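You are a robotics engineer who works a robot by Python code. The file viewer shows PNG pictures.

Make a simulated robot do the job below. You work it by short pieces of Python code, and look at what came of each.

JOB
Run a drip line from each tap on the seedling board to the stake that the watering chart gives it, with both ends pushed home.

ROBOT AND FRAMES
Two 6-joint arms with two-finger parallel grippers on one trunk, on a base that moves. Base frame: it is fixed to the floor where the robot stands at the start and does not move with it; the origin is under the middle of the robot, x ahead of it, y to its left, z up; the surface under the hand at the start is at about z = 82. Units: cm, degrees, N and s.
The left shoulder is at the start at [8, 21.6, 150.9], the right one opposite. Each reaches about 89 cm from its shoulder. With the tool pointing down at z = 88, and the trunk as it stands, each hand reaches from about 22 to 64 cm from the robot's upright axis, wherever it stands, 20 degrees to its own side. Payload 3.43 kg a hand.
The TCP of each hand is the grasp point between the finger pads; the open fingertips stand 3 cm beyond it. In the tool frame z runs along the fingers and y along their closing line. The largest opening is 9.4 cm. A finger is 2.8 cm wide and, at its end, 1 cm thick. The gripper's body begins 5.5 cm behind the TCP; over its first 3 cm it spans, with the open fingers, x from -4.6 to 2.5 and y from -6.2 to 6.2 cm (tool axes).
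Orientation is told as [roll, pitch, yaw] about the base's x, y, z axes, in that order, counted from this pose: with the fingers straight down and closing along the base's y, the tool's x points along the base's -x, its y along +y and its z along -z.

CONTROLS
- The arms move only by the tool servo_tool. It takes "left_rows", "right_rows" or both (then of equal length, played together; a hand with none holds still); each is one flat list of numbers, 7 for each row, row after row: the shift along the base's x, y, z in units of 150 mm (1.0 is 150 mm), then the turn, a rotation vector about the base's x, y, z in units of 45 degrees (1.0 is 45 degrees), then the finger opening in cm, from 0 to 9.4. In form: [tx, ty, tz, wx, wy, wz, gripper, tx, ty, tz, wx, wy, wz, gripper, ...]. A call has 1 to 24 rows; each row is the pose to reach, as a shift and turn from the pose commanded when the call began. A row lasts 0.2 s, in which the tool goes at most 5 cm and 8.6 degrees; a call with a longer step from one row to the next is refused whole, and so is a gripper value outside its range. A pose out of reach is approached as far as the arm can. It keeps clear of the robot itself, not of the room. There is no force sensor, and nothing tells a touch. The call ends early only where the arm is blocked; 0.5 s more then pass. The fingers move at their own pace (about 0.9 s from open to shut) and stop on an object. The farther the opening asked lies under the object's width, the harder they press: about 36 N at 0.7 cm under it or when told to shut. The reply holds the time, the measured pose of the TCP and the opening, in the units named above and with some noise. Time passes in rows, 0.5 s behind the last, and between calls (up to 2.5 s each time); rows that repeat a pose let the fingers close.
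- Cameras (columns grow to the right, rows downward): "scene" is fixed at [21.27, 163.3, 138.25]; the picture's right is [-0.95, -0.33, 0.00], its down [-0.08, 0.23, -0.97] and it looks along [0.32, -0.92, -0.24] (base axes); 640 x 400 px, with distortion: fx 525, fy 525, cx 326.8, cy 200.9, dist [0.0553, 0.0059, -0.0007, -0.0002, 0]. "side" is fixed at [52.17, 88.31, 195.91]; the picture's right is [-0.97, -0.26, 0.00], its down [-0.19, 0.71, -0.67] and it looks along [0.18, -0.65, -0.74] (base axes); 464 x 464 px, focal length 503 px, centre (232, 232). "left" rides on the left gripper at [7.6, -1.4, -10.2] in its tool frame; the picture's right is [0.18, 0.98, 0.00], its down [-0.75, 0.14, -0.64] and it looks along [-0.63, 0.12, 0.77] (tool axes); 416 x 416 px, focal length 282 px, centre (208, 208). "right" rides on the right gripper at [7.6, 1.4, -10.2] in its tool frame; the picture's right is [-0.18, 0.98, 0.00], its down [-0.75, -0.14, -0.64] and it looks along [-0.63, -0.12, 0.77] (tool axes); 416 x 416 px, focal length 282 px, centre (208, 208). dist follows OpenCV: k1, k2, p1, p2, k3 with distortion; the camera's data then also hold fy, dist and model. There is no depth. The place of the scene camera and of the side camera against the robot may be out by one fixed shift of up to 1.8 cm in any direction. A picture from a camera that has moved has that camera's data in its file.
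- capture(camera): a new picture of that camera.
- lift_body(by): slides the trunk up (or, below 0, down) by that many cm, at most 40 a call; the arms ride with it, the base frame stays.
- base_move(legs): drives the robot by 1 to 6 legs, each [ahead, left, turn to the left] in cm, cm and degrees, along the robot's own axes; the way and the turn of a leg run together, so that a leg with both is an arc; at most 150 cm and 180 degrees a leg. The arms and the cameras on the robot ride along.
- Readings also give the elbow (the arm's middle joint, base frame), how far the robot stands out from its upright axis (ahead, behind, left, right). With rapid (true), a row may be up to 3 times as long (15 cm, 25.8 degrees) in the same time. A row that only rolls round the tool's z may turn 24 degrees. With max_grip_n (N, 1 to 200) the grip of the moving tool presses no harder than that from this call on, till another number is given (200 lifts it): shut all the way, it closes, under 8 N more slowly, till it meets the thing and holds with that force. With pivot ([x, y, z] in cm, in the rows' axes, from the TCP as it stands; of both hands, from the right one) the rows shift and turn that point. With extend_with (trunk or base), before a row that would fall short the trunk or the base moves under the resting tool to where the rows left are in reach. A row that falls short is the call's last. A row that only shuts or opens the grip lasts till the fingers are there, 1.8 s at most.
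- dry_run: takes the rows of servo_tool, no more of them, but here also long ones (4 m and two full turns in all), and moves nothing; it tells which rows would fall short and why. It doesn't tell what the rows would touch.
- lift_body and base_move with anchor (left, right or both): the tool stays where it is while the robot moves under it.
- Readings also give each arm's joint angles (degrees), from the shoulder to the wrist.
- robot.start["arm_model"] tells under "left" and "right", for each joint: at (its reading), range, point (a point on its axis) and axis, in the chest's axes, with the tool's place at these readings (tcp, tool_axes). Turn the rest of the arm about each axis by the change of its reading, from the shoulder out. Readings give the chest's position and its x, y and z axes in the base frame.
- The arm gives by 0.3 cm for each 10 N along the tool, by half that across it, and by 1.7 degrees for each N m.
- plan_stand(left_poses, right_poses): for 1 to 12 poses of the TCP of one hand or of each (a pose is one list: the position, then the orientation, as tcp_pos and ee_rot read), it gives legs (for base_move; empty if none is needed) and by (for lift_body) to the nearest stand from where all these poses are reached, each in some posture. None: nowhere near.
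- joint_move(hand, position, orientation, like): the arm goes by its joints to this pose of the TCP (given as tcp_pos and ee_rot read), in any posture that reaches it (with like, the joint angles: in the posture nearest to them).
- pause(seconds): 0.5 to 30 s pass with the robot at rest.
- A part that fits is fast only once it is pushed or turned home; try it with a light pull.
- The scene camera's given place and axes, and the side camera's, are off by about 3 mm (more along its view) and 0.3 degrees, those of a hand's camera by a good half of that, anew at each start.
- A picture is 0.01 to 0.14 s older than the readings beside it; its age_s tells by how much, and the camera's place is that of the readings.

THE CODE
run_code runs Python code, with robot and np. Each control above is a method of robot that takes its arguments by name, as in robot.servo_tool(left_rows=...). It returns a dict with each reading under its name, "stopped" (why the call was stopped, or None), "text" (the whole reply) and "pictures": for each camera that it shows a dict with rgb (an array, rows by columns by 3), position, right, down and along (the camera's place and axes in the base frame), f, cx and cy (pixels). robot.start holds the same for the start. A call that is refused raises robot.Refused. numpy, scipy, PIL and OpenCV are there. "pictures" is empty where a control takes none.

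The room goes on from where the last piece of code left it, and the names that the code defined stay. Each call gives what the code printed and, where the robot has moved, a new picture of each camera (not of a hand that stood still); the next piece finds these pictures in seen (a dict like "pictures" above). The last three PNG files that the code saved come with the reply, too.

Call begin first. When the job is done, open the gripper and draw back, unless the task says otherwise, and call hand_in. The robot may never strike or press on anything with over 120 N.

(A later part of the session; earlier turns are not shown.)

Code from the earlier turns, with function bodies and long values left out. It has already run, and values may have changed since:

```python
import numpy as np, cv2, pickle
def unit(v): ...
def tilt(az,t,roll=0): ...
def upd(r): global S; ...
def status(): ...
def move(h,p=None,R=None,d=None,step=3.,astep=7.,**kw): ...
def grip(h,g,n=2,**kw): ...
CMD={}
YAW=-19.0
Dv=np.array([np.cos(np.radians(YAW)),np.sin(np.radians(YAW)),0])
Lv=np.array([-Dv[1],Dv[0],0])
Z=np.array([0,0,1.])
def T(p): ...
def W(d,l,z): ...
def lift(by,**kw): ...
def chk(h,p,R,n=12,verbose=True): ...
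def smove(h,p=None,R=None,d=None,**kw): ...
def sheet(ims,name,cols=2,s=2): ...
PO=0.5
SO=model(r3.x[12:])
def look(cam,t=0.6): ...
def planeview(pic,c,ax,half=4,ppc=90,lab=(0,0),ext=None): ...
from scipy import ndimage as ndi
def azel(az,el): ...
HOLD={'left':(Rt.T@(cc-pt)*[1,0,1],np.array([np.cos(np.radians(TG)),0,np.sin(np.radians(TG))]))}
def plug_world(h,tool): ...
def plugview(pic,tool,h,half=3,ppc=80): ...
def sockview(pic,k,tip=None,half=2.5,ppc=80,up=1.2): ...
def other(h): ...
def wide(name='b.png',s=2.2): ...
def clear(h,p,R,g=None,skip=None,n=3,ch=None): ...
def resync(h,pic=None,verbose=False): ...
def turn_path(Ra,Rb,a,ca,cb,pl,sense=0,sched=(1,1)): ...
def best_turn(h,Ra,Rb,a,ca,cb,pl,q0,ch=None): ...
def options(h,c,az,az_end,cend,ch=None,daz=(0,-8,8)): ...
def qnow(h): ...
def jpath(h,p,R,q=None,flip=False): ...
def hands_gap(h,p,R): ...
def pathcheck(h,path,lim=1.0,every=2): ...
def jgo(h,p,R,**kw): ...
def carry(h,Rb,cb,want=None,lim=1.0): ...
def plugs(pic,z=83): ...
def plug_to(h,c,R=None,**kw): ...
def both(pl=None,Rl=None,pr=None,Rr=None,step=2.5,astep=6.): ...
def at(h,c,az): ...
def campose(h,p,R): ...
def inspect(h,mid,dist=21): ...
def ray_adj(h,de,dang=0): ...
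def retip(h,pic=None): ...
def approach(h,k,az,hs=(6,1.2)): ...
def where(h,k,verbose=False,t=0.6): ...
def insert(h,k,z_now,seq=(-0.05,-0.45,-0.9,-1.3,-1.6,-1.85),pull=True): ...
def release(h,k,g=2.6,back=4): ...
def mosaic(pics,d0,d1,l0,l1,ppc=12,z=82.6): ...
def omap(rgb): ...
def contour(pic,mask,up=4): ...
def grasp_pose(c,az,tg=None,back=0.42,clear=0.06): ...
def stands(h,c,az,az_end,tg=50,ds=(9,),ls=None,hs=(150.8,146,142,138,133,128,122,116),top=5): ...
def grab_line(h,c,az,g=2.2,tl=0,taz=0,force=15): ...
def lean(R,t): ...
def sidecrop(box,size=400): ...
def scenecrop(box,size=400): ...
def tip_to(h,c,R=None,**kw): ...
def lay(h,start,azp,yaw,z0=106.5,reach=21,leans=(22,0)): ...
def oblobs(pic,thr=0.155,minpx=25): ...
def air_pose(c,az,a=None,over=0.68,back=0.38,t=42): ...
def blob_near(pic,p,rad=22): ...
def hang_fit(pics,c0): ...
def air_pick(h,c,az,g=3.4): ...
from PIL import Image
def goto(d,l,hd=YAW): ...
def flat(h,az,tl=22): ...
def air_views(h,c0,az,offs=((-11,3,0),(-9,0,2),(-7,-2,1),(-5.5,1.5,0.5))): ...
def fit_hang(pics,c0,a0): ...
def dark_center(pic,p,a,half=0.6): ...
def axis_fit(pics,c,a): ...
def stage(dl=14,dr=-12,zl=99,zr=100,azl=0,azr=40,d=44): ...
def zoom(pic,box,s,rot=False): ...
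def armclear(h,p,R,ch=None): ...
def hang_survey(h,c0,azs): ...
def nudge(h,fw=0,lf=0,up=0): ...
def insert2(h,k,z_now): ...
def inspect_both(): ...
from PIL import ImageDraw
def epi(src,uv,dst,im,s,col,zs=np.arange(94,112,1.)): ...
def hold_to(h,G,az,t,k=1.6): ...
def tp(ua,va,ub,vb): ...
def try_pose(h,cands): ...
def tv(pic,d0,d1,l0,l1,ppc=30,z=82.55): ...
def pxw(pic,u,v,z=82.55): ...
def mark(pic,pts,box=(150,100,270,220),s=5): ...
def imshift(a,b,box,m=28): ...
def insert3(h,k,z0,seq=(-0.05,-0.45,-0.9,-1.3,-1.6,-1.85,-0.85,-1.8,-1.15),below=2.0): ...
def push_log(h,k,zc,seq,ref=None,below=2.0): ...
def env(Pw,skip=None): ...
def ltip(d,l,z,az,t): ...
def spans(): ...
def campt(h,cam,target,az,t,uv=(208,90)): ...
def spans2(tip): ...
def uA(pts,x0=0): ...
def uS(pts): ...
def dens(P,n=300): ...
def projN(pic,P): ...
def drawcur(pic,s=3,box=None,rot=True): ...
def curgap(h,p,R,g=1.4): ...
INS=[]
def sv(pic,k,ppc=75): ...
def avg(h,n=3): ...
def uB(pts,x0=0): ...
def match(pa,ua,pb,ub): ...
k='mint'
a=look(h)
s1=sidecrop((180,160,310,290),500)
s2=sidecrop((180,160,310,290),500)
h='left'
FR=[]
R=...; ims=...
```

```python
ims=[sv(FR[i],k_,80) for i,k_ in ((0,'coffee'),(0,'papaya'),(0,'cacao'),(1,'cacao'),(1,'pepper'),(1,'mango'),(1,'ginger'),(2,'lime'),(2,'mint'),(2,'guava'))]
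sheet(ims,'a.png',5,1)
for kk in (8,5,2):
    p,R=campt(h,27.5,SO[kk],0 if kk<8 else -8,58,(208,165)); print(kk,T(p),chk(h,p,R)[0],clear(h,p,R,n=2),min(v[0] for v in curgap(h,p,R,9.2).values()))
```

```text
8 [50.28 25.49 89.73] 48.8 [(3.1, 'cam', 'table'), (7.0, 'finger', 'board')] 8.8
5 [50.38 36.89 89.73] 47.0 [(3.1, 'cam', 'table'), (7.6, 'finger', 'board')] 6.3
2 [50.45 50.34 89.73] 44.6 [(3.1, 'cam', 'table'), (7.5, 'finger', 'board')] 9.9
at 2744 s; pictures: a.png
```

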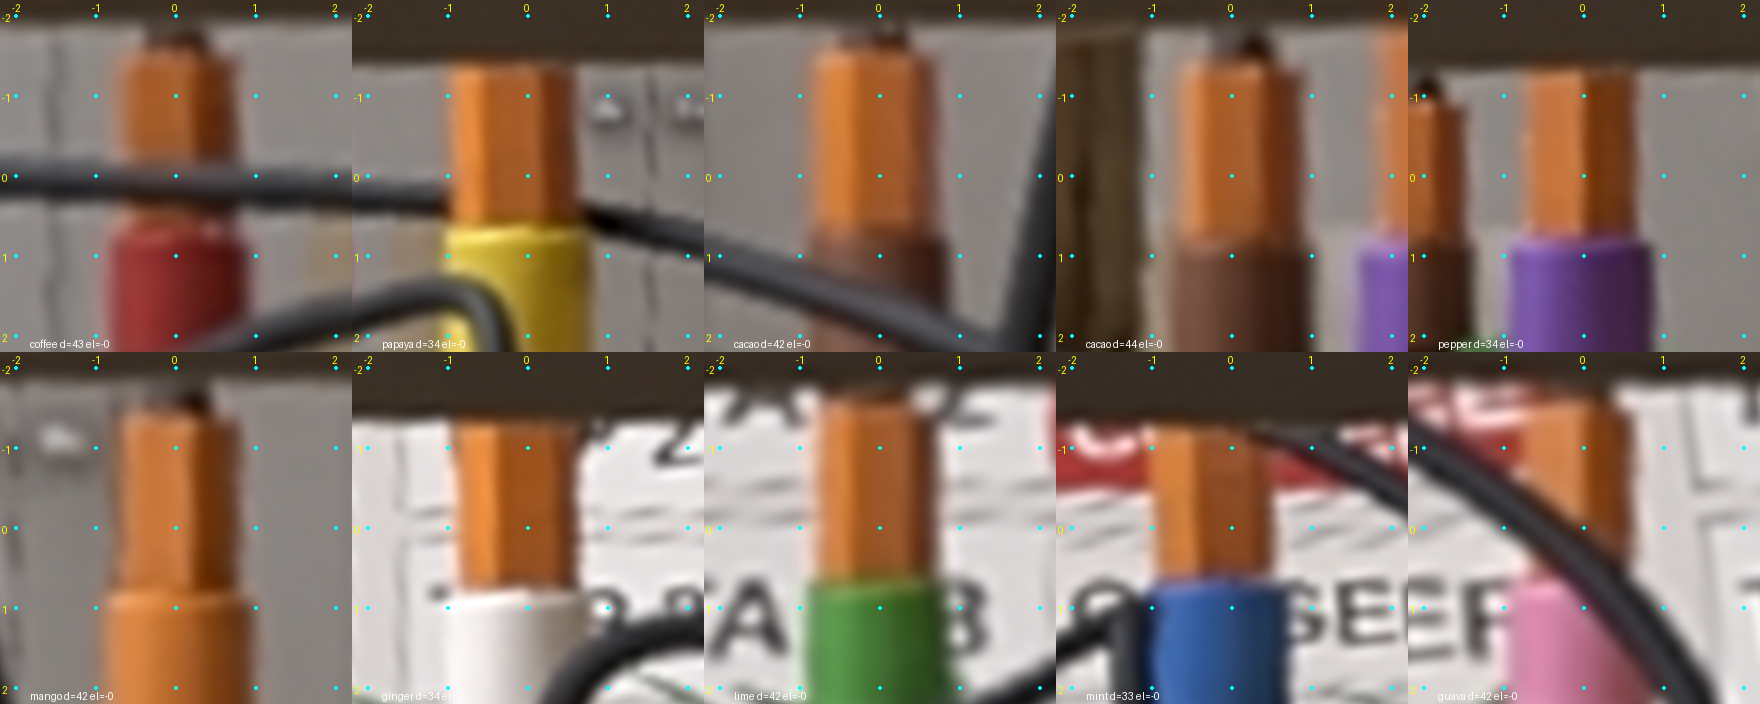

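```python
ims=[]; FL=[]
for kk in (8,5,2):
    p,R=campt(h,26,SO[kk],0 if kk<8 else -8,57,(208,165)); smove(h,p,R,step=1.5); pic=avg(h); FL.append(pic)
    ims=[sv(pic,j,80) for j in (kk-1,kk,kk+1)]+ims
p,R=campt(h,36,SO['coffee'],-25,52,(208,165)); print(T(p),chk(h,p-Dv*8,R)[0],chk(h,p,R)[0],clear(h,p,R))
sheet(ims,'a.png',5,1)
```

```text
[58.91 64.72 98.59] 33.5 41.1 [(8.1, 'finger', 1), (10.2, 'finger', 2), (10.6, 'finger', 'pipe')]
at 2750 s; pictures: scene, left, side, a.png
```

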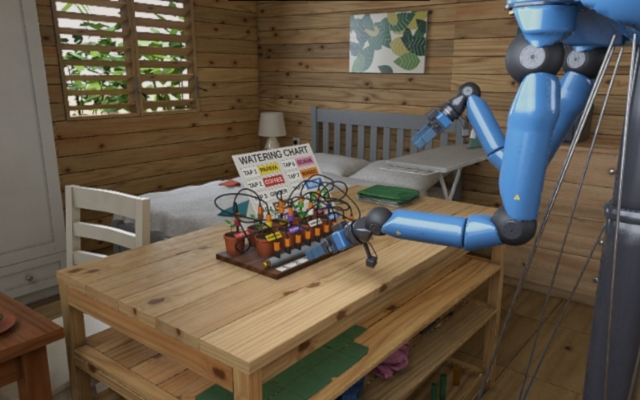

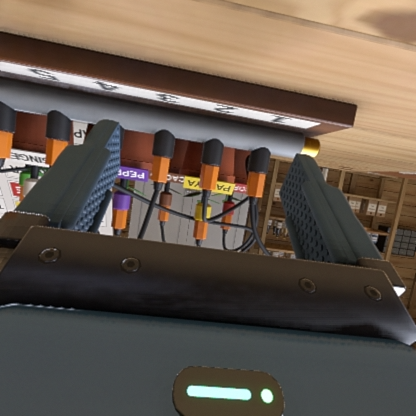

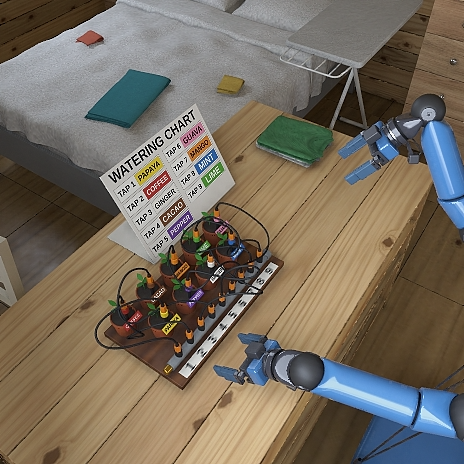

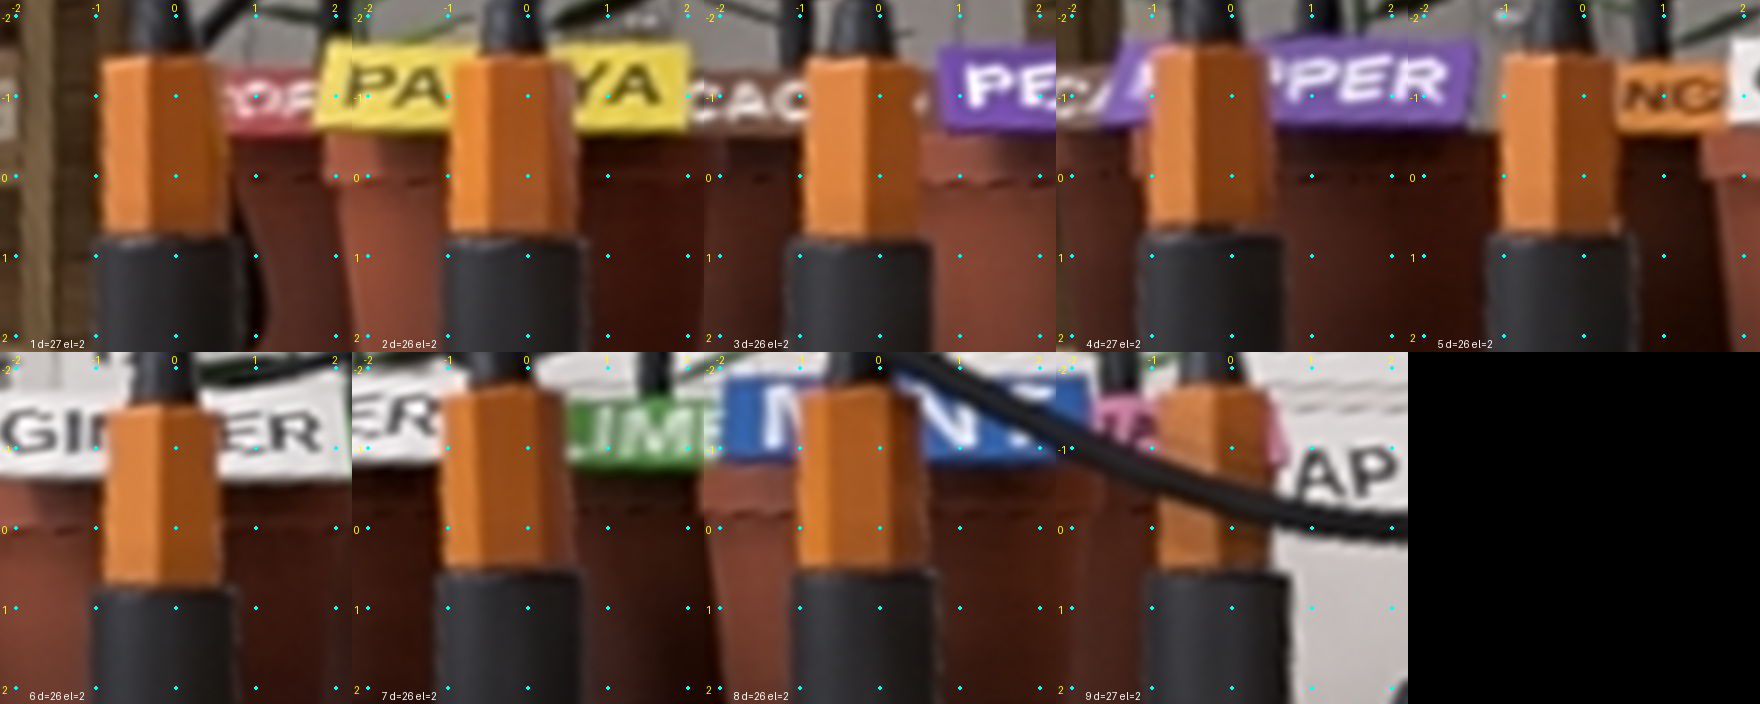

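```python
k=4; S4=SO[4]+Lv*0.2-Dv*0.1
def flat_pose(c,az,t,over=0.62,up=0.55):
    R=tilt(YAW+az,t,0); f=azel(YAW+az,0)
    # lower corner of the fingertip: 'up' above the socket top; tip's middle 'over' beyond the plug's axis
    mid=c+f*over+Z*(up+1.4*np.sin(np.radians(t))); return mid-R[:,2]*3,R
for t in (58,63,68):
  for az_ in (-20,-10,0):
    p,R=flat_pose(S4,az_,t); f=azel(YAW+az_,0)
    print(t,az_,T(p),chk(h,p,R)[0],{kk:v[0] for kk,v in curgap(h,p,R,2.2).items() if kk in(3,5)},min(min(v[0] for v in curgap(h,p-f*s_,R,2.2).values()) for s_ in (2,4,6)),clear(h,p-Z*1.0,R,g=2.2,skip=4))
```

```text
58 -20 [63.1  43.44 91.49] 53.3 {3: np.float64(0.6), 5: np.float64(2.6)} 2.1 [(0.2, 'finger', 3), (1.2, 'finger', 'pot pepper'), (1.3, 'finger', 'pipe')]
58 -10 [63.02 43.12 91.49] 53.1 {3: np.float64(0.2), 5: np.float64(2.4)} 0.9 [(0.5, 'finger', 3), (1.3, 'finger', 'pipe'), (1.4, 'finger', 5)]
58 0 [62.99 42.78 91.49] 52.9 {3: np.float64(0.1), 5: np.float64(1.9)} 0.2 [(0.7, 'finger', 3), (1.0, 'finger', 5), (1.3, 'finger', 'pipe')]
63 -20 [62.98 43.48 91.32] 53.5 {3: np.float64(1.3), 5: np.float64(2.6)} 2.3 [(0.2, 'finger', 3), (1.3, 'finger', 'pipe'), (1.3, 'finger', 'pot pepper')]
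63 -10 [62.89 43.14 91.32] 53.3 {3: np.float64(0.9), 5: np.float64(2.6)} 1.7 [(0.5, 'finger', 3), (1.3, 'finger', 'pipe'), (1.5, 'finger', 5)]
63 0 [62.86 42.78 91.32] 53.1 {3: np.float64(0.2), 5: np.float64(2.1)} 0.7 [(0.8, 'finger', 3), (1.1, 'finger', 5), (1.3, 'finger', 'pipe')]
68 -20 [62.88 43.52 91.14] 53.7 {3: np.float64(1.5), 5: np.float64(2.6)} 2.5 [(0.2, 'finger', 3), (1.1, 'cam', 'table'), (1.3, 'finger', 'pipe')]
68 -10 [62.78 43.16 91.14] 53.5 {3: np.float64(1.7), 5: np.float64(2.6)} 2.4 [(0.5, 'finger', 3), (1.1, 'cam', 'table'), (1.3, 'finger', 'pipe')]
68 0 [62.75 42.78 91.14] 53.3 {3: np.float64(0.8), 5: np.float64(2.3)} 1.5 [(0.9, 'finger', 3), (1.1, 'cam', 'table'), (1.2, 'finger', 5)]
at 2750 s; pictures: none, as the robot has not moved
```

```python
az=-8; p,R=flat_pose(S4,az,65); f=azel(YAW+az,0); grip(h,2.2,n=2)
print(clear(h,p-f*10+Z*0.5,R),clear(h,p,R,g=2.2,skip=4))
smove(h,p-f*10+Z*0.6,R,step=1.5); resync(h); smove(h,p-f*3+Z*0.2,R,step=1.2); a=look(h)
HOLD[h]=(R.T@(S4+Z*1.2-p),R.T@-Z); print(HOLD[h])
sheet([Image.fromarray(a['rgb']).rotate(180).crop((88,150,328,350)).resize((660,550),Image.BICUBIC),sockview(a,4,ppc=110),sidecrop((170,250,300,380),550)],'a.png',3,1)
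```

```text
[(3.5, 'cam', 'table'), (6.5, 'finger', 'board'), (7.7, 'finger', 3)] [(0.8, 'finger', 3), (1.6, 'finger', 5), (1.7, 'finger', 'pot pepper')]
(array([0.82, 0.  , 2.7 ]), array([0.91, 0.  , 0.42]))
at 2756 s; pictures: scene, left, side, a.png
```

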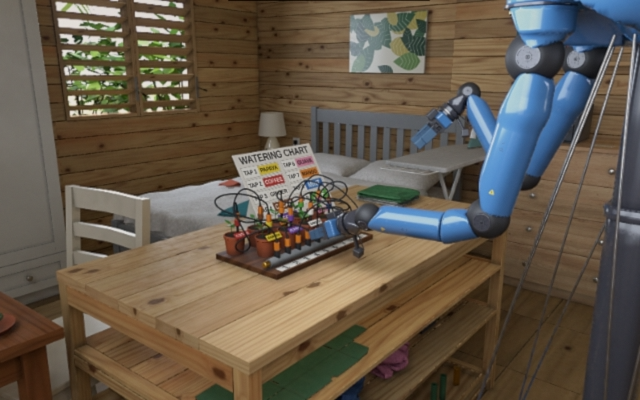

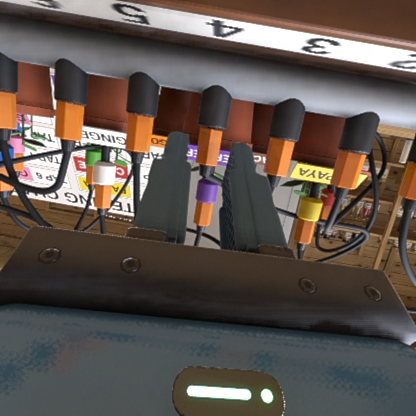

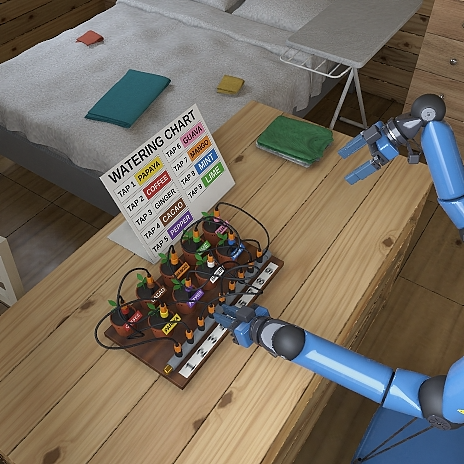

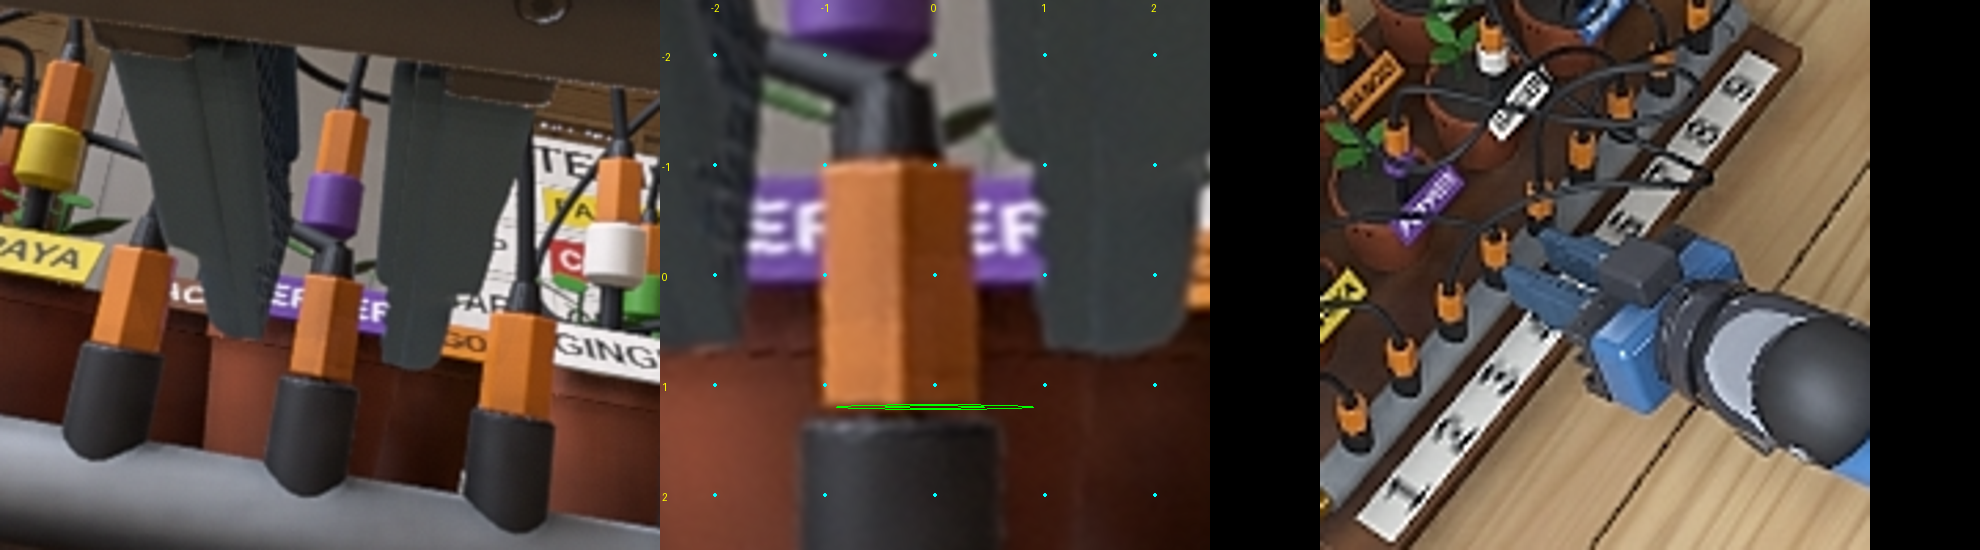

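```python
S4=SO[4]+Lv*0.3-Dv*0.08-Z*0.08; p,R=flat_pose(S4,az,65,over=0.45,up=0.3)
HOLD[h]=(R.T@(S4+Z*1.2-p),R.T@-Z)
smove(h,p-f*2,R,step=0.6); smove(h,p,R,step=0.6); b=look(h); im,_=plugview(b,b['tool'],h,2.5,110)
sheet([Image.fromarray(b['rgb']).rotate(180).crop((88,150,328,350)).resize((660,550),Image.BICUBIC),im,sidecrop((170,280,240,350),550)],'a.png',3,1); print(T(plug_world(h,b['tool'])[0]),T(S4+Z*1.2))
```

```text
[64.95 42.82 89.2 ] [64.93 42.88 89.28]
at 2759 s; pictures: scene, left, side, a.png
```

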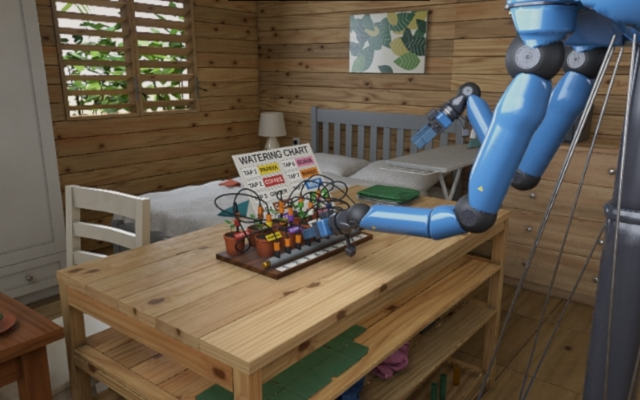

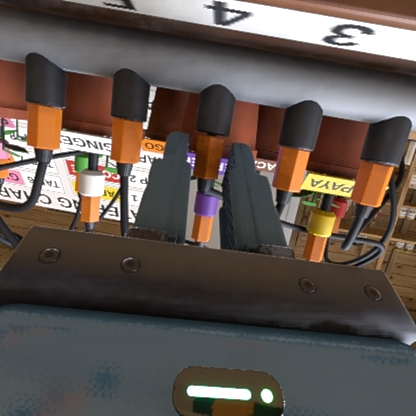

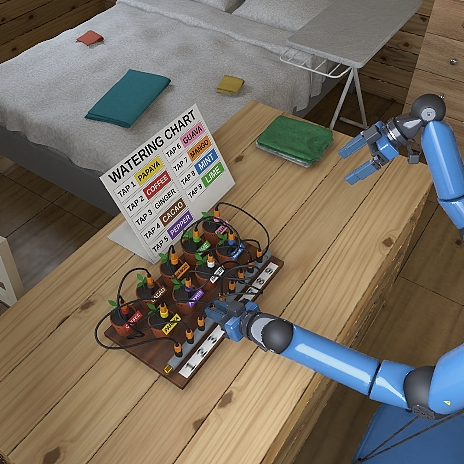

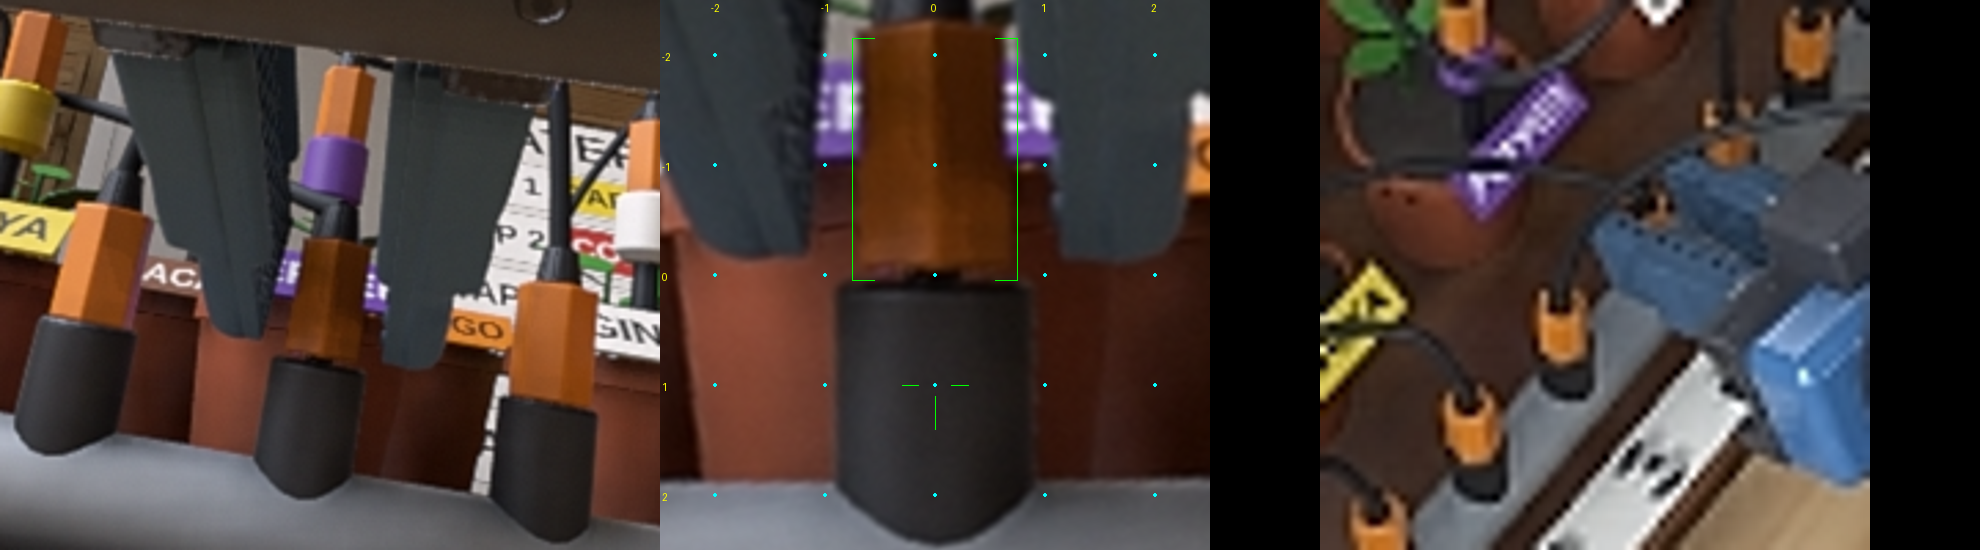

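```python
nudge(h,up=0.2); gap=grip(h,0,n=4); pic=look(h); print(gap); i0=zoom(pic,(180,100,235,165),7,True)
ref,zc,ims=push_log(h,4,0.,(-0.3,-0.55,-0.8),below=1.2)
sheet([i0]+ims,'a.png',4,1)
```

```text
1.46
-0.3 travel 0.01 side 0.01 0.99 gap 1.46
-0.55 travel 0.11 side 0.04 0.99 gap 1.46
-0.8 travel 0.12 side 0.05 0.98 gap 1.45
at 2765 s; pictures: scene, left, side, a.png
```

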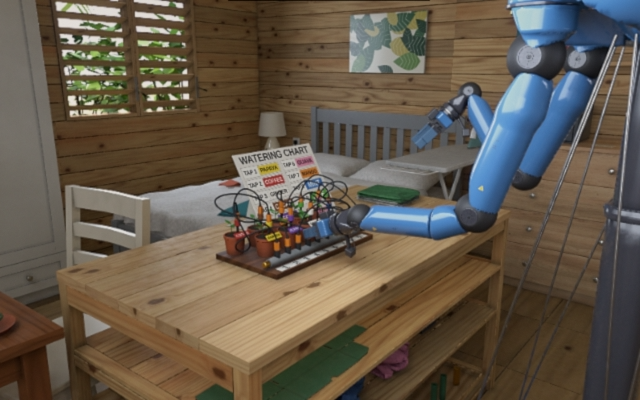

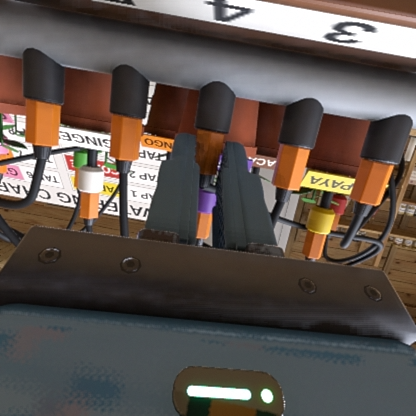

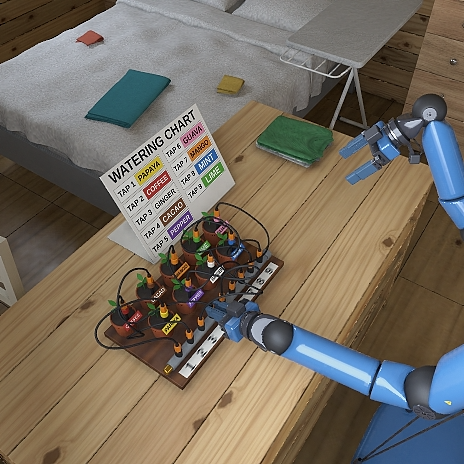

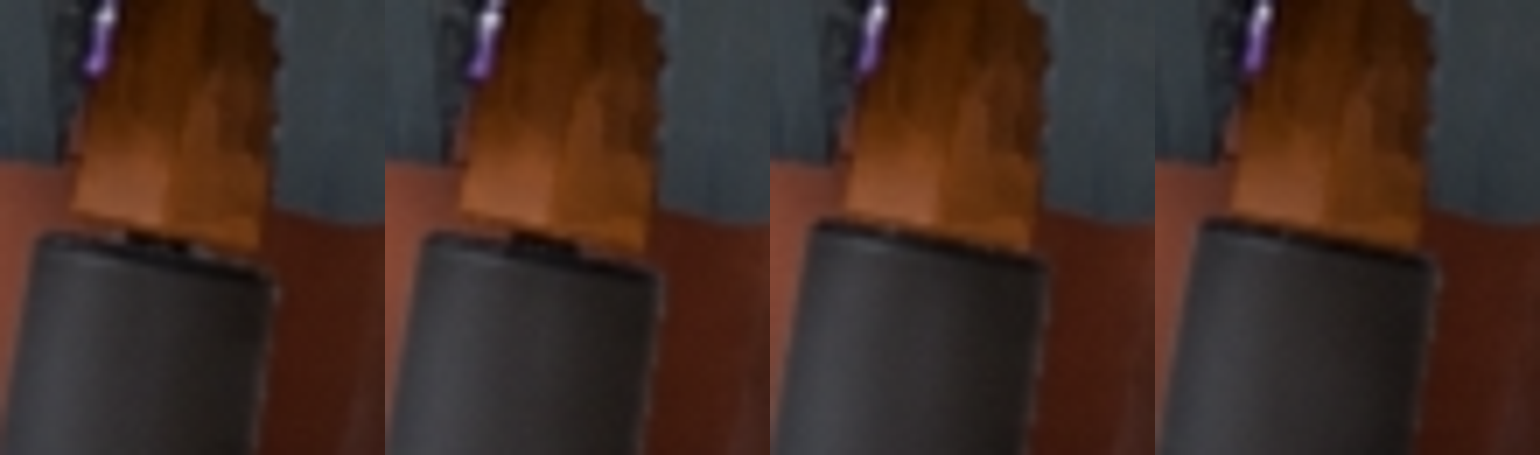

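```python
ref,zc,ims=push_log(h,4,zc,(-0.3,-0.03,-0.75,-0.2),ref=ref,below=1.2)
grip(h,2.2,n=2); move(h,d=-f*3,step=0.8); a=look(h); s1=sidecrop((170,250,300,380),455)
move(h,d=-f*8+Z*0.6,step=1.2); a2=resync(h)
sheet(ims+[sockview(a,4,ppc=91),s1,sidecrop((170,250,300,380),455)],'a.png',4,1)
```

```text
-0.3 travel 0.12 side 0.05 0.99 gap 1.45
-0.03 travel 0.11 side 0.04 0.99 gap 1.45
-0.75 travel 0.12 side 0.05 0.99 gap 1.45
-0.2 travel 0.12 side 0.05 0.99 gap 1.45
at 2775 s; pictures: scene, left, side, a.png
```

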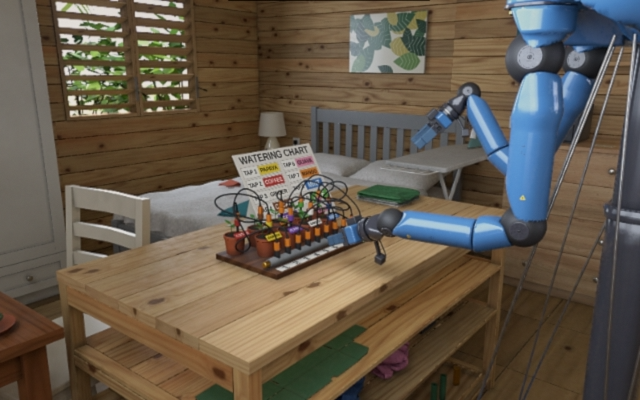

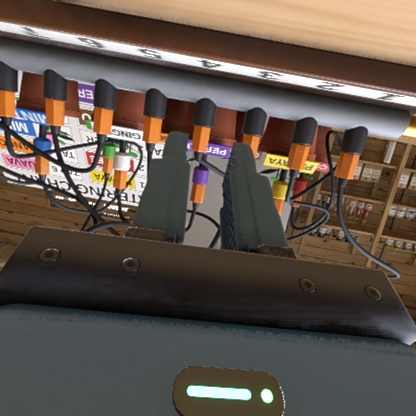

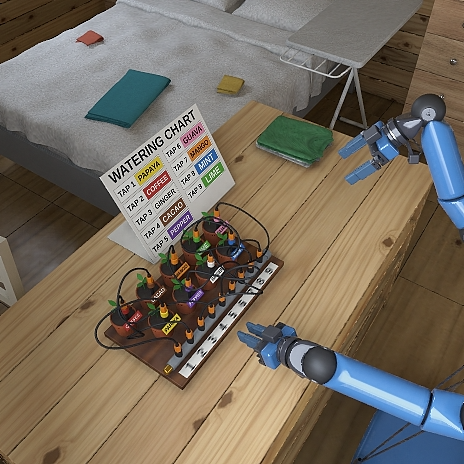

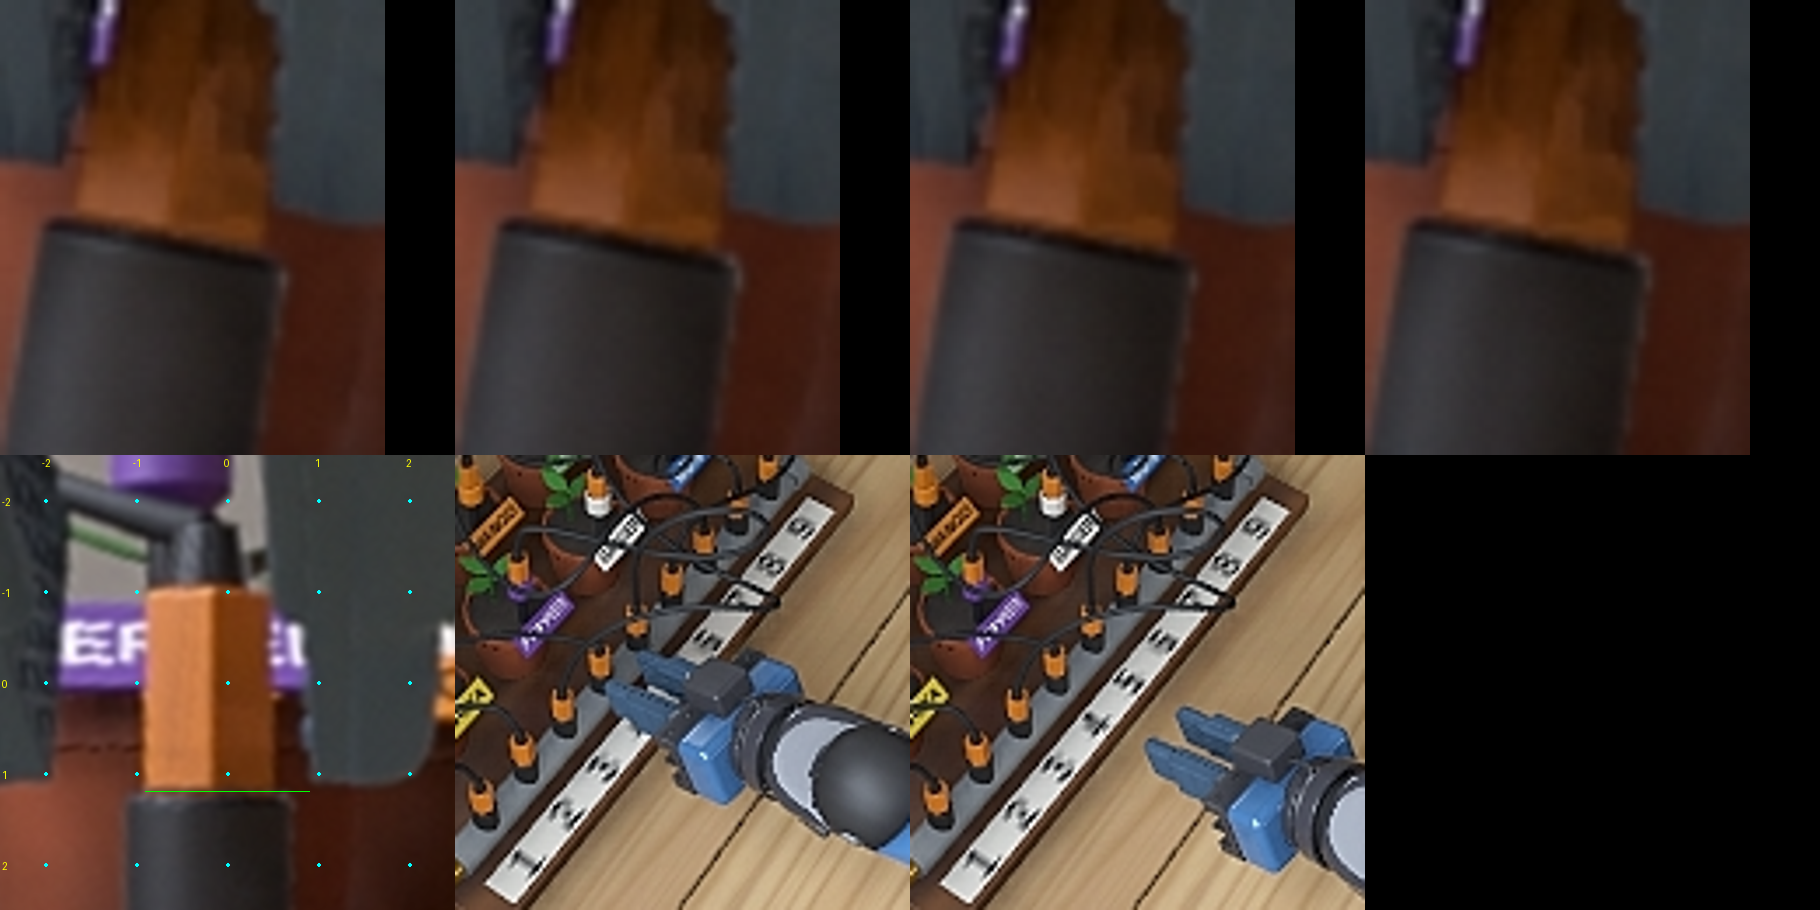

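```python
move(h,d=-Dv*4+Z*1,step=1.5); grip(h,9.2,n=2); ST=[]
for tgt,dist,az_ in ((W(76,55,95.0),37,-6),(W(76,47,95.0),41,3),(W(76,39,95.0),42,-3),(W(76,25,95.0),39,-8)):
    p,R=campt(h,dist,tgt,az_,56,(208,165)); g=min(v[0] for v in curgap(h,p,R,9.2).values()); print(T(p),g)
    if g<2.0: p=p-Dv*(2.5-g)
    if ST: smove(h,d=-Dv*3,step=2); smove(h,p-Dv*3,R,step=2)
    else: smove(h,p-Dv*6,R,step=2)
    smove(h,p,R,step=1.5); ST.append(avg(h,5))
def sv2(pic,k,ppc=64):
    c=SO[k]; v=unit(c-pic['position']); e=unit(np.cross(-Z,v)); im=planeview(pic,c+Z*0.3,(e,-Z),2.7,ppc); dr=ImageDraw.Draw(im)
    dr.text((30,im.height-14),f"{k} d={np.linalg.norm(c-pic['position']):.0f} el={np.degrees(np.arcsin(-v[2])):.0f}",fill=(255,255,255)); return im
sel=((0,'coffee'),(0,'papaya'),(0,'cacao'),(1,'cacao'),(1,'pepper'),(2,'mango'),(2,'ginger'),(3,'lime'),(3,'mint'),(3,'guava'))
sheet([sv2(ST[i],k_) for i,k_ in sel],'a.png',5,1)
```

```text
[51.92 55.41 97.59] 8.3
[48.2  43.05 97.81] 2.7
[46.94 37.94 97.87] 5.5
[49.96 26.34 97.7 ] 5.3
at 2793 s; pictures: scene, left, side, a.png
```

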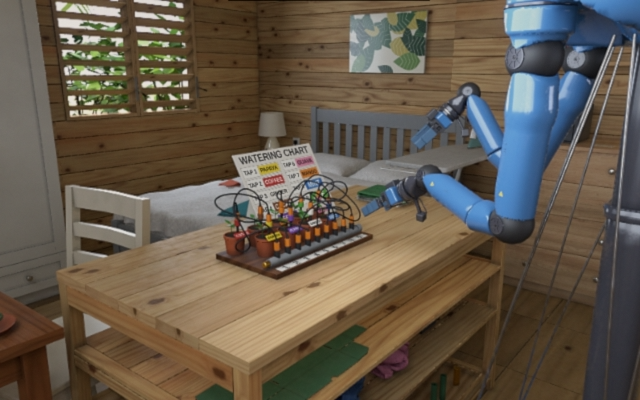

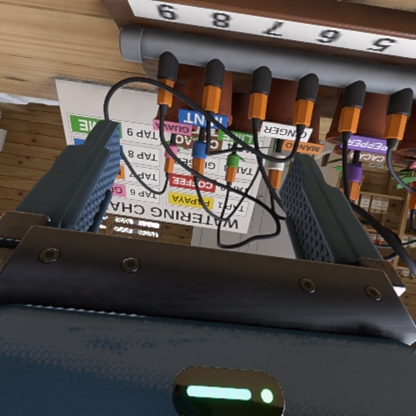

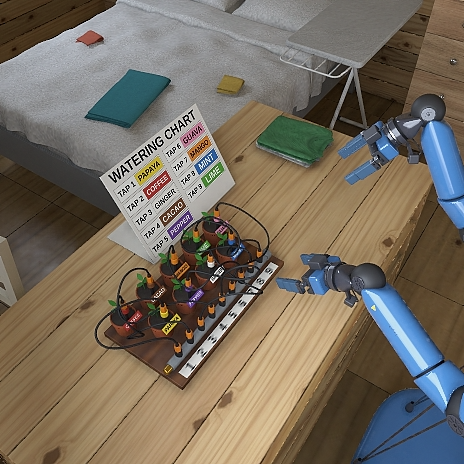

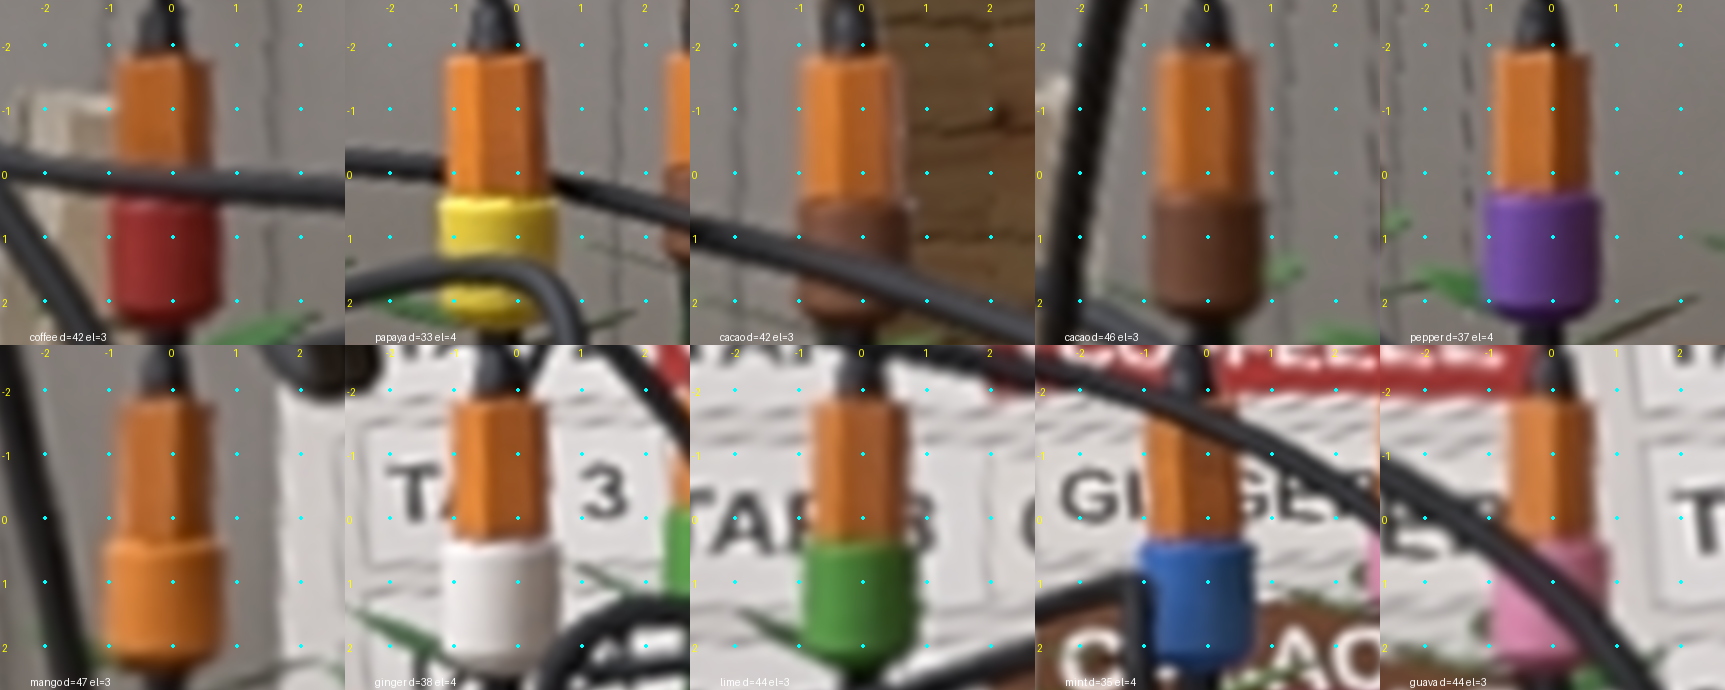

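```python
def prof(pic,k,x0):
    ppc=100; c=SO[k]; v=unit(c-pic['position']); e=unit(np.cross(-Z,v)); o=[]
    zs=np.arange(3,-2.8,-0.01); out=[]
    for dx in np.linspace(-0.22,0.22,5):
        uv=projN(pic,c+e*(x0+dx)+np.outer(zs,Z))-PO; out.append(np.stack([ndi.map_coordinates(pic['rgb'][...,j].astype(float),[uv[:,1],uv[:,0]],order=3) for j in range(3)],1))
    return zs,np.mean(out,0)
import matplotlib; matplotlib.use('Agg')
```

```text
Traceback (most recent call last):
  File "code322", line 7, in <module>
    import matplotlib; matplotlib.use('Agg')
    ^^^^^^^^^^^^^^^^^
ModuleNotFoundError: No module named 'matplotlib'
at 2793 s; pictures: none, as the robot has not moved
```

```python
def edge(zs,y,z0,sg,w=0.3):
    m=abs(zs-z0)<w; d=np.gradient(y)[m]*sg; d=np.clip(d,0,None)**2; return float((zs[m]*d).sum()/d.sum())
for i,k_,x0 in ((0,'coffee',-0.12),(0,'papaya',-0.35),(0,'cacao',-0.2),(1,'cacao',-0.03),(1,'pepper',-0.18),(2,'mango',-0.12),(2,'ginger',-0.25),(3,'lime',0),(3,'mint',-0.15),(3,'guava',0)):
    zs,P_=prof(ST[i],k_,x0); top=edge(zs,P_[:,0],2.2,1); bot=edge(zs,P_.max(1),-2.0,-1); print(k_,round(top,2),round(bot,2),round(top-bot,2))
sheet([sv(x,'mango',110) for x in (ST[1],ST[2],FR[1],INS[-1])],'a.png',4,0.9)
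```

```text
coffee 2.14 -1.94 4.08
papaya 2.15 -2.02 4.17
cacao 2.11 -1.91 4.02
cacao 2.2 -1.83 4.03
pepper 2.21 -1.85 4.06
mango 2.19 -1.91 4.1
ginger 2.18 -2.06 4.24
lime 2.17 -1.88 4.05
mint 2.19 -1.97 4.15
guava 2.17 -1.93 4.11
at 2793 s; pictures: a.png
```

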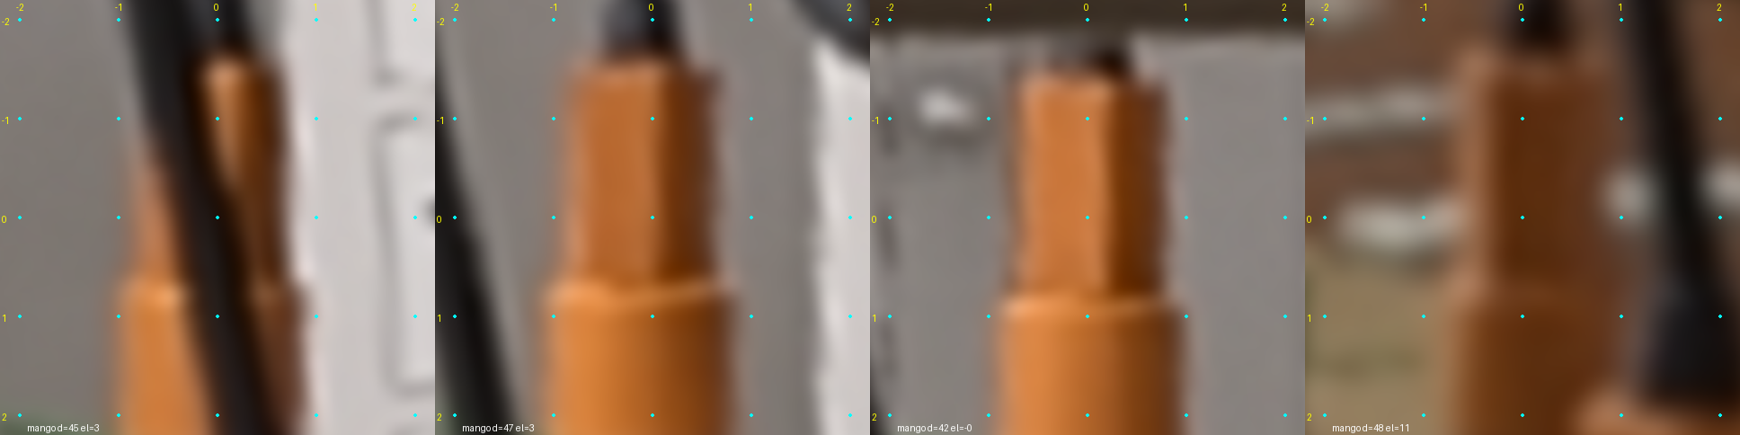

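```python
smove(h,d=-Dv*4,step=2)
p,R=campt(h,33,SO[5],0,56,(208,165)); smove(h,p,R,step=2); pic=avg(h); ims=[sv(pic,j,70) for j in (3,4,5,6,7)]
sheet(ims,'b.png',5,1)
smove(h,W(44,38,104),tilt(YAW,42,0),step=2); p,R=campt(h,44,W(70,38,93),0,36,(208,100)); print(T(p),chk(h,p,R)[0])
smove(h,p,R,step=2); resync(h); upd(robot.pause(seconds=10)); pic=avg(h)
sheet([Image.fromarray(pic['rgb']).rotate(180).crop((40,200,376,416)).resize((1344,864),Image.BICUBIC)],'a.png',1,1)
goto(-18,22); status(); wide('c.png',2.2)
```

```text
[ 46.36  36.79 114.53] 3.1
base [-10.0, 26.92, -18.8] [-18.22  22.2    0.  ]
left [ 42.68  24.53 114.72] [  0.5 -36.1 -19.4] gap 9.15 q [ -12.    12.5    0.   135.4   -7.7 -112.2    6.3] err [ 0.   -0.05  0.09] 0.06
right [ 34.78 -10.01 116.16] [  0.  -44.8  16.2] gap 8.99 q [  11.2   16.2    0.   127.7   32.2 -106.7  -26.4] err [ 0.05 -0.03  0.09] 0.03
chest [-10.32, 26.85, 140.9] base [-9.96, 26.9, -18.8] t 2813.9
at 2814 s; pictures: scene, right, left, side, b.png, a.png, c.png
```

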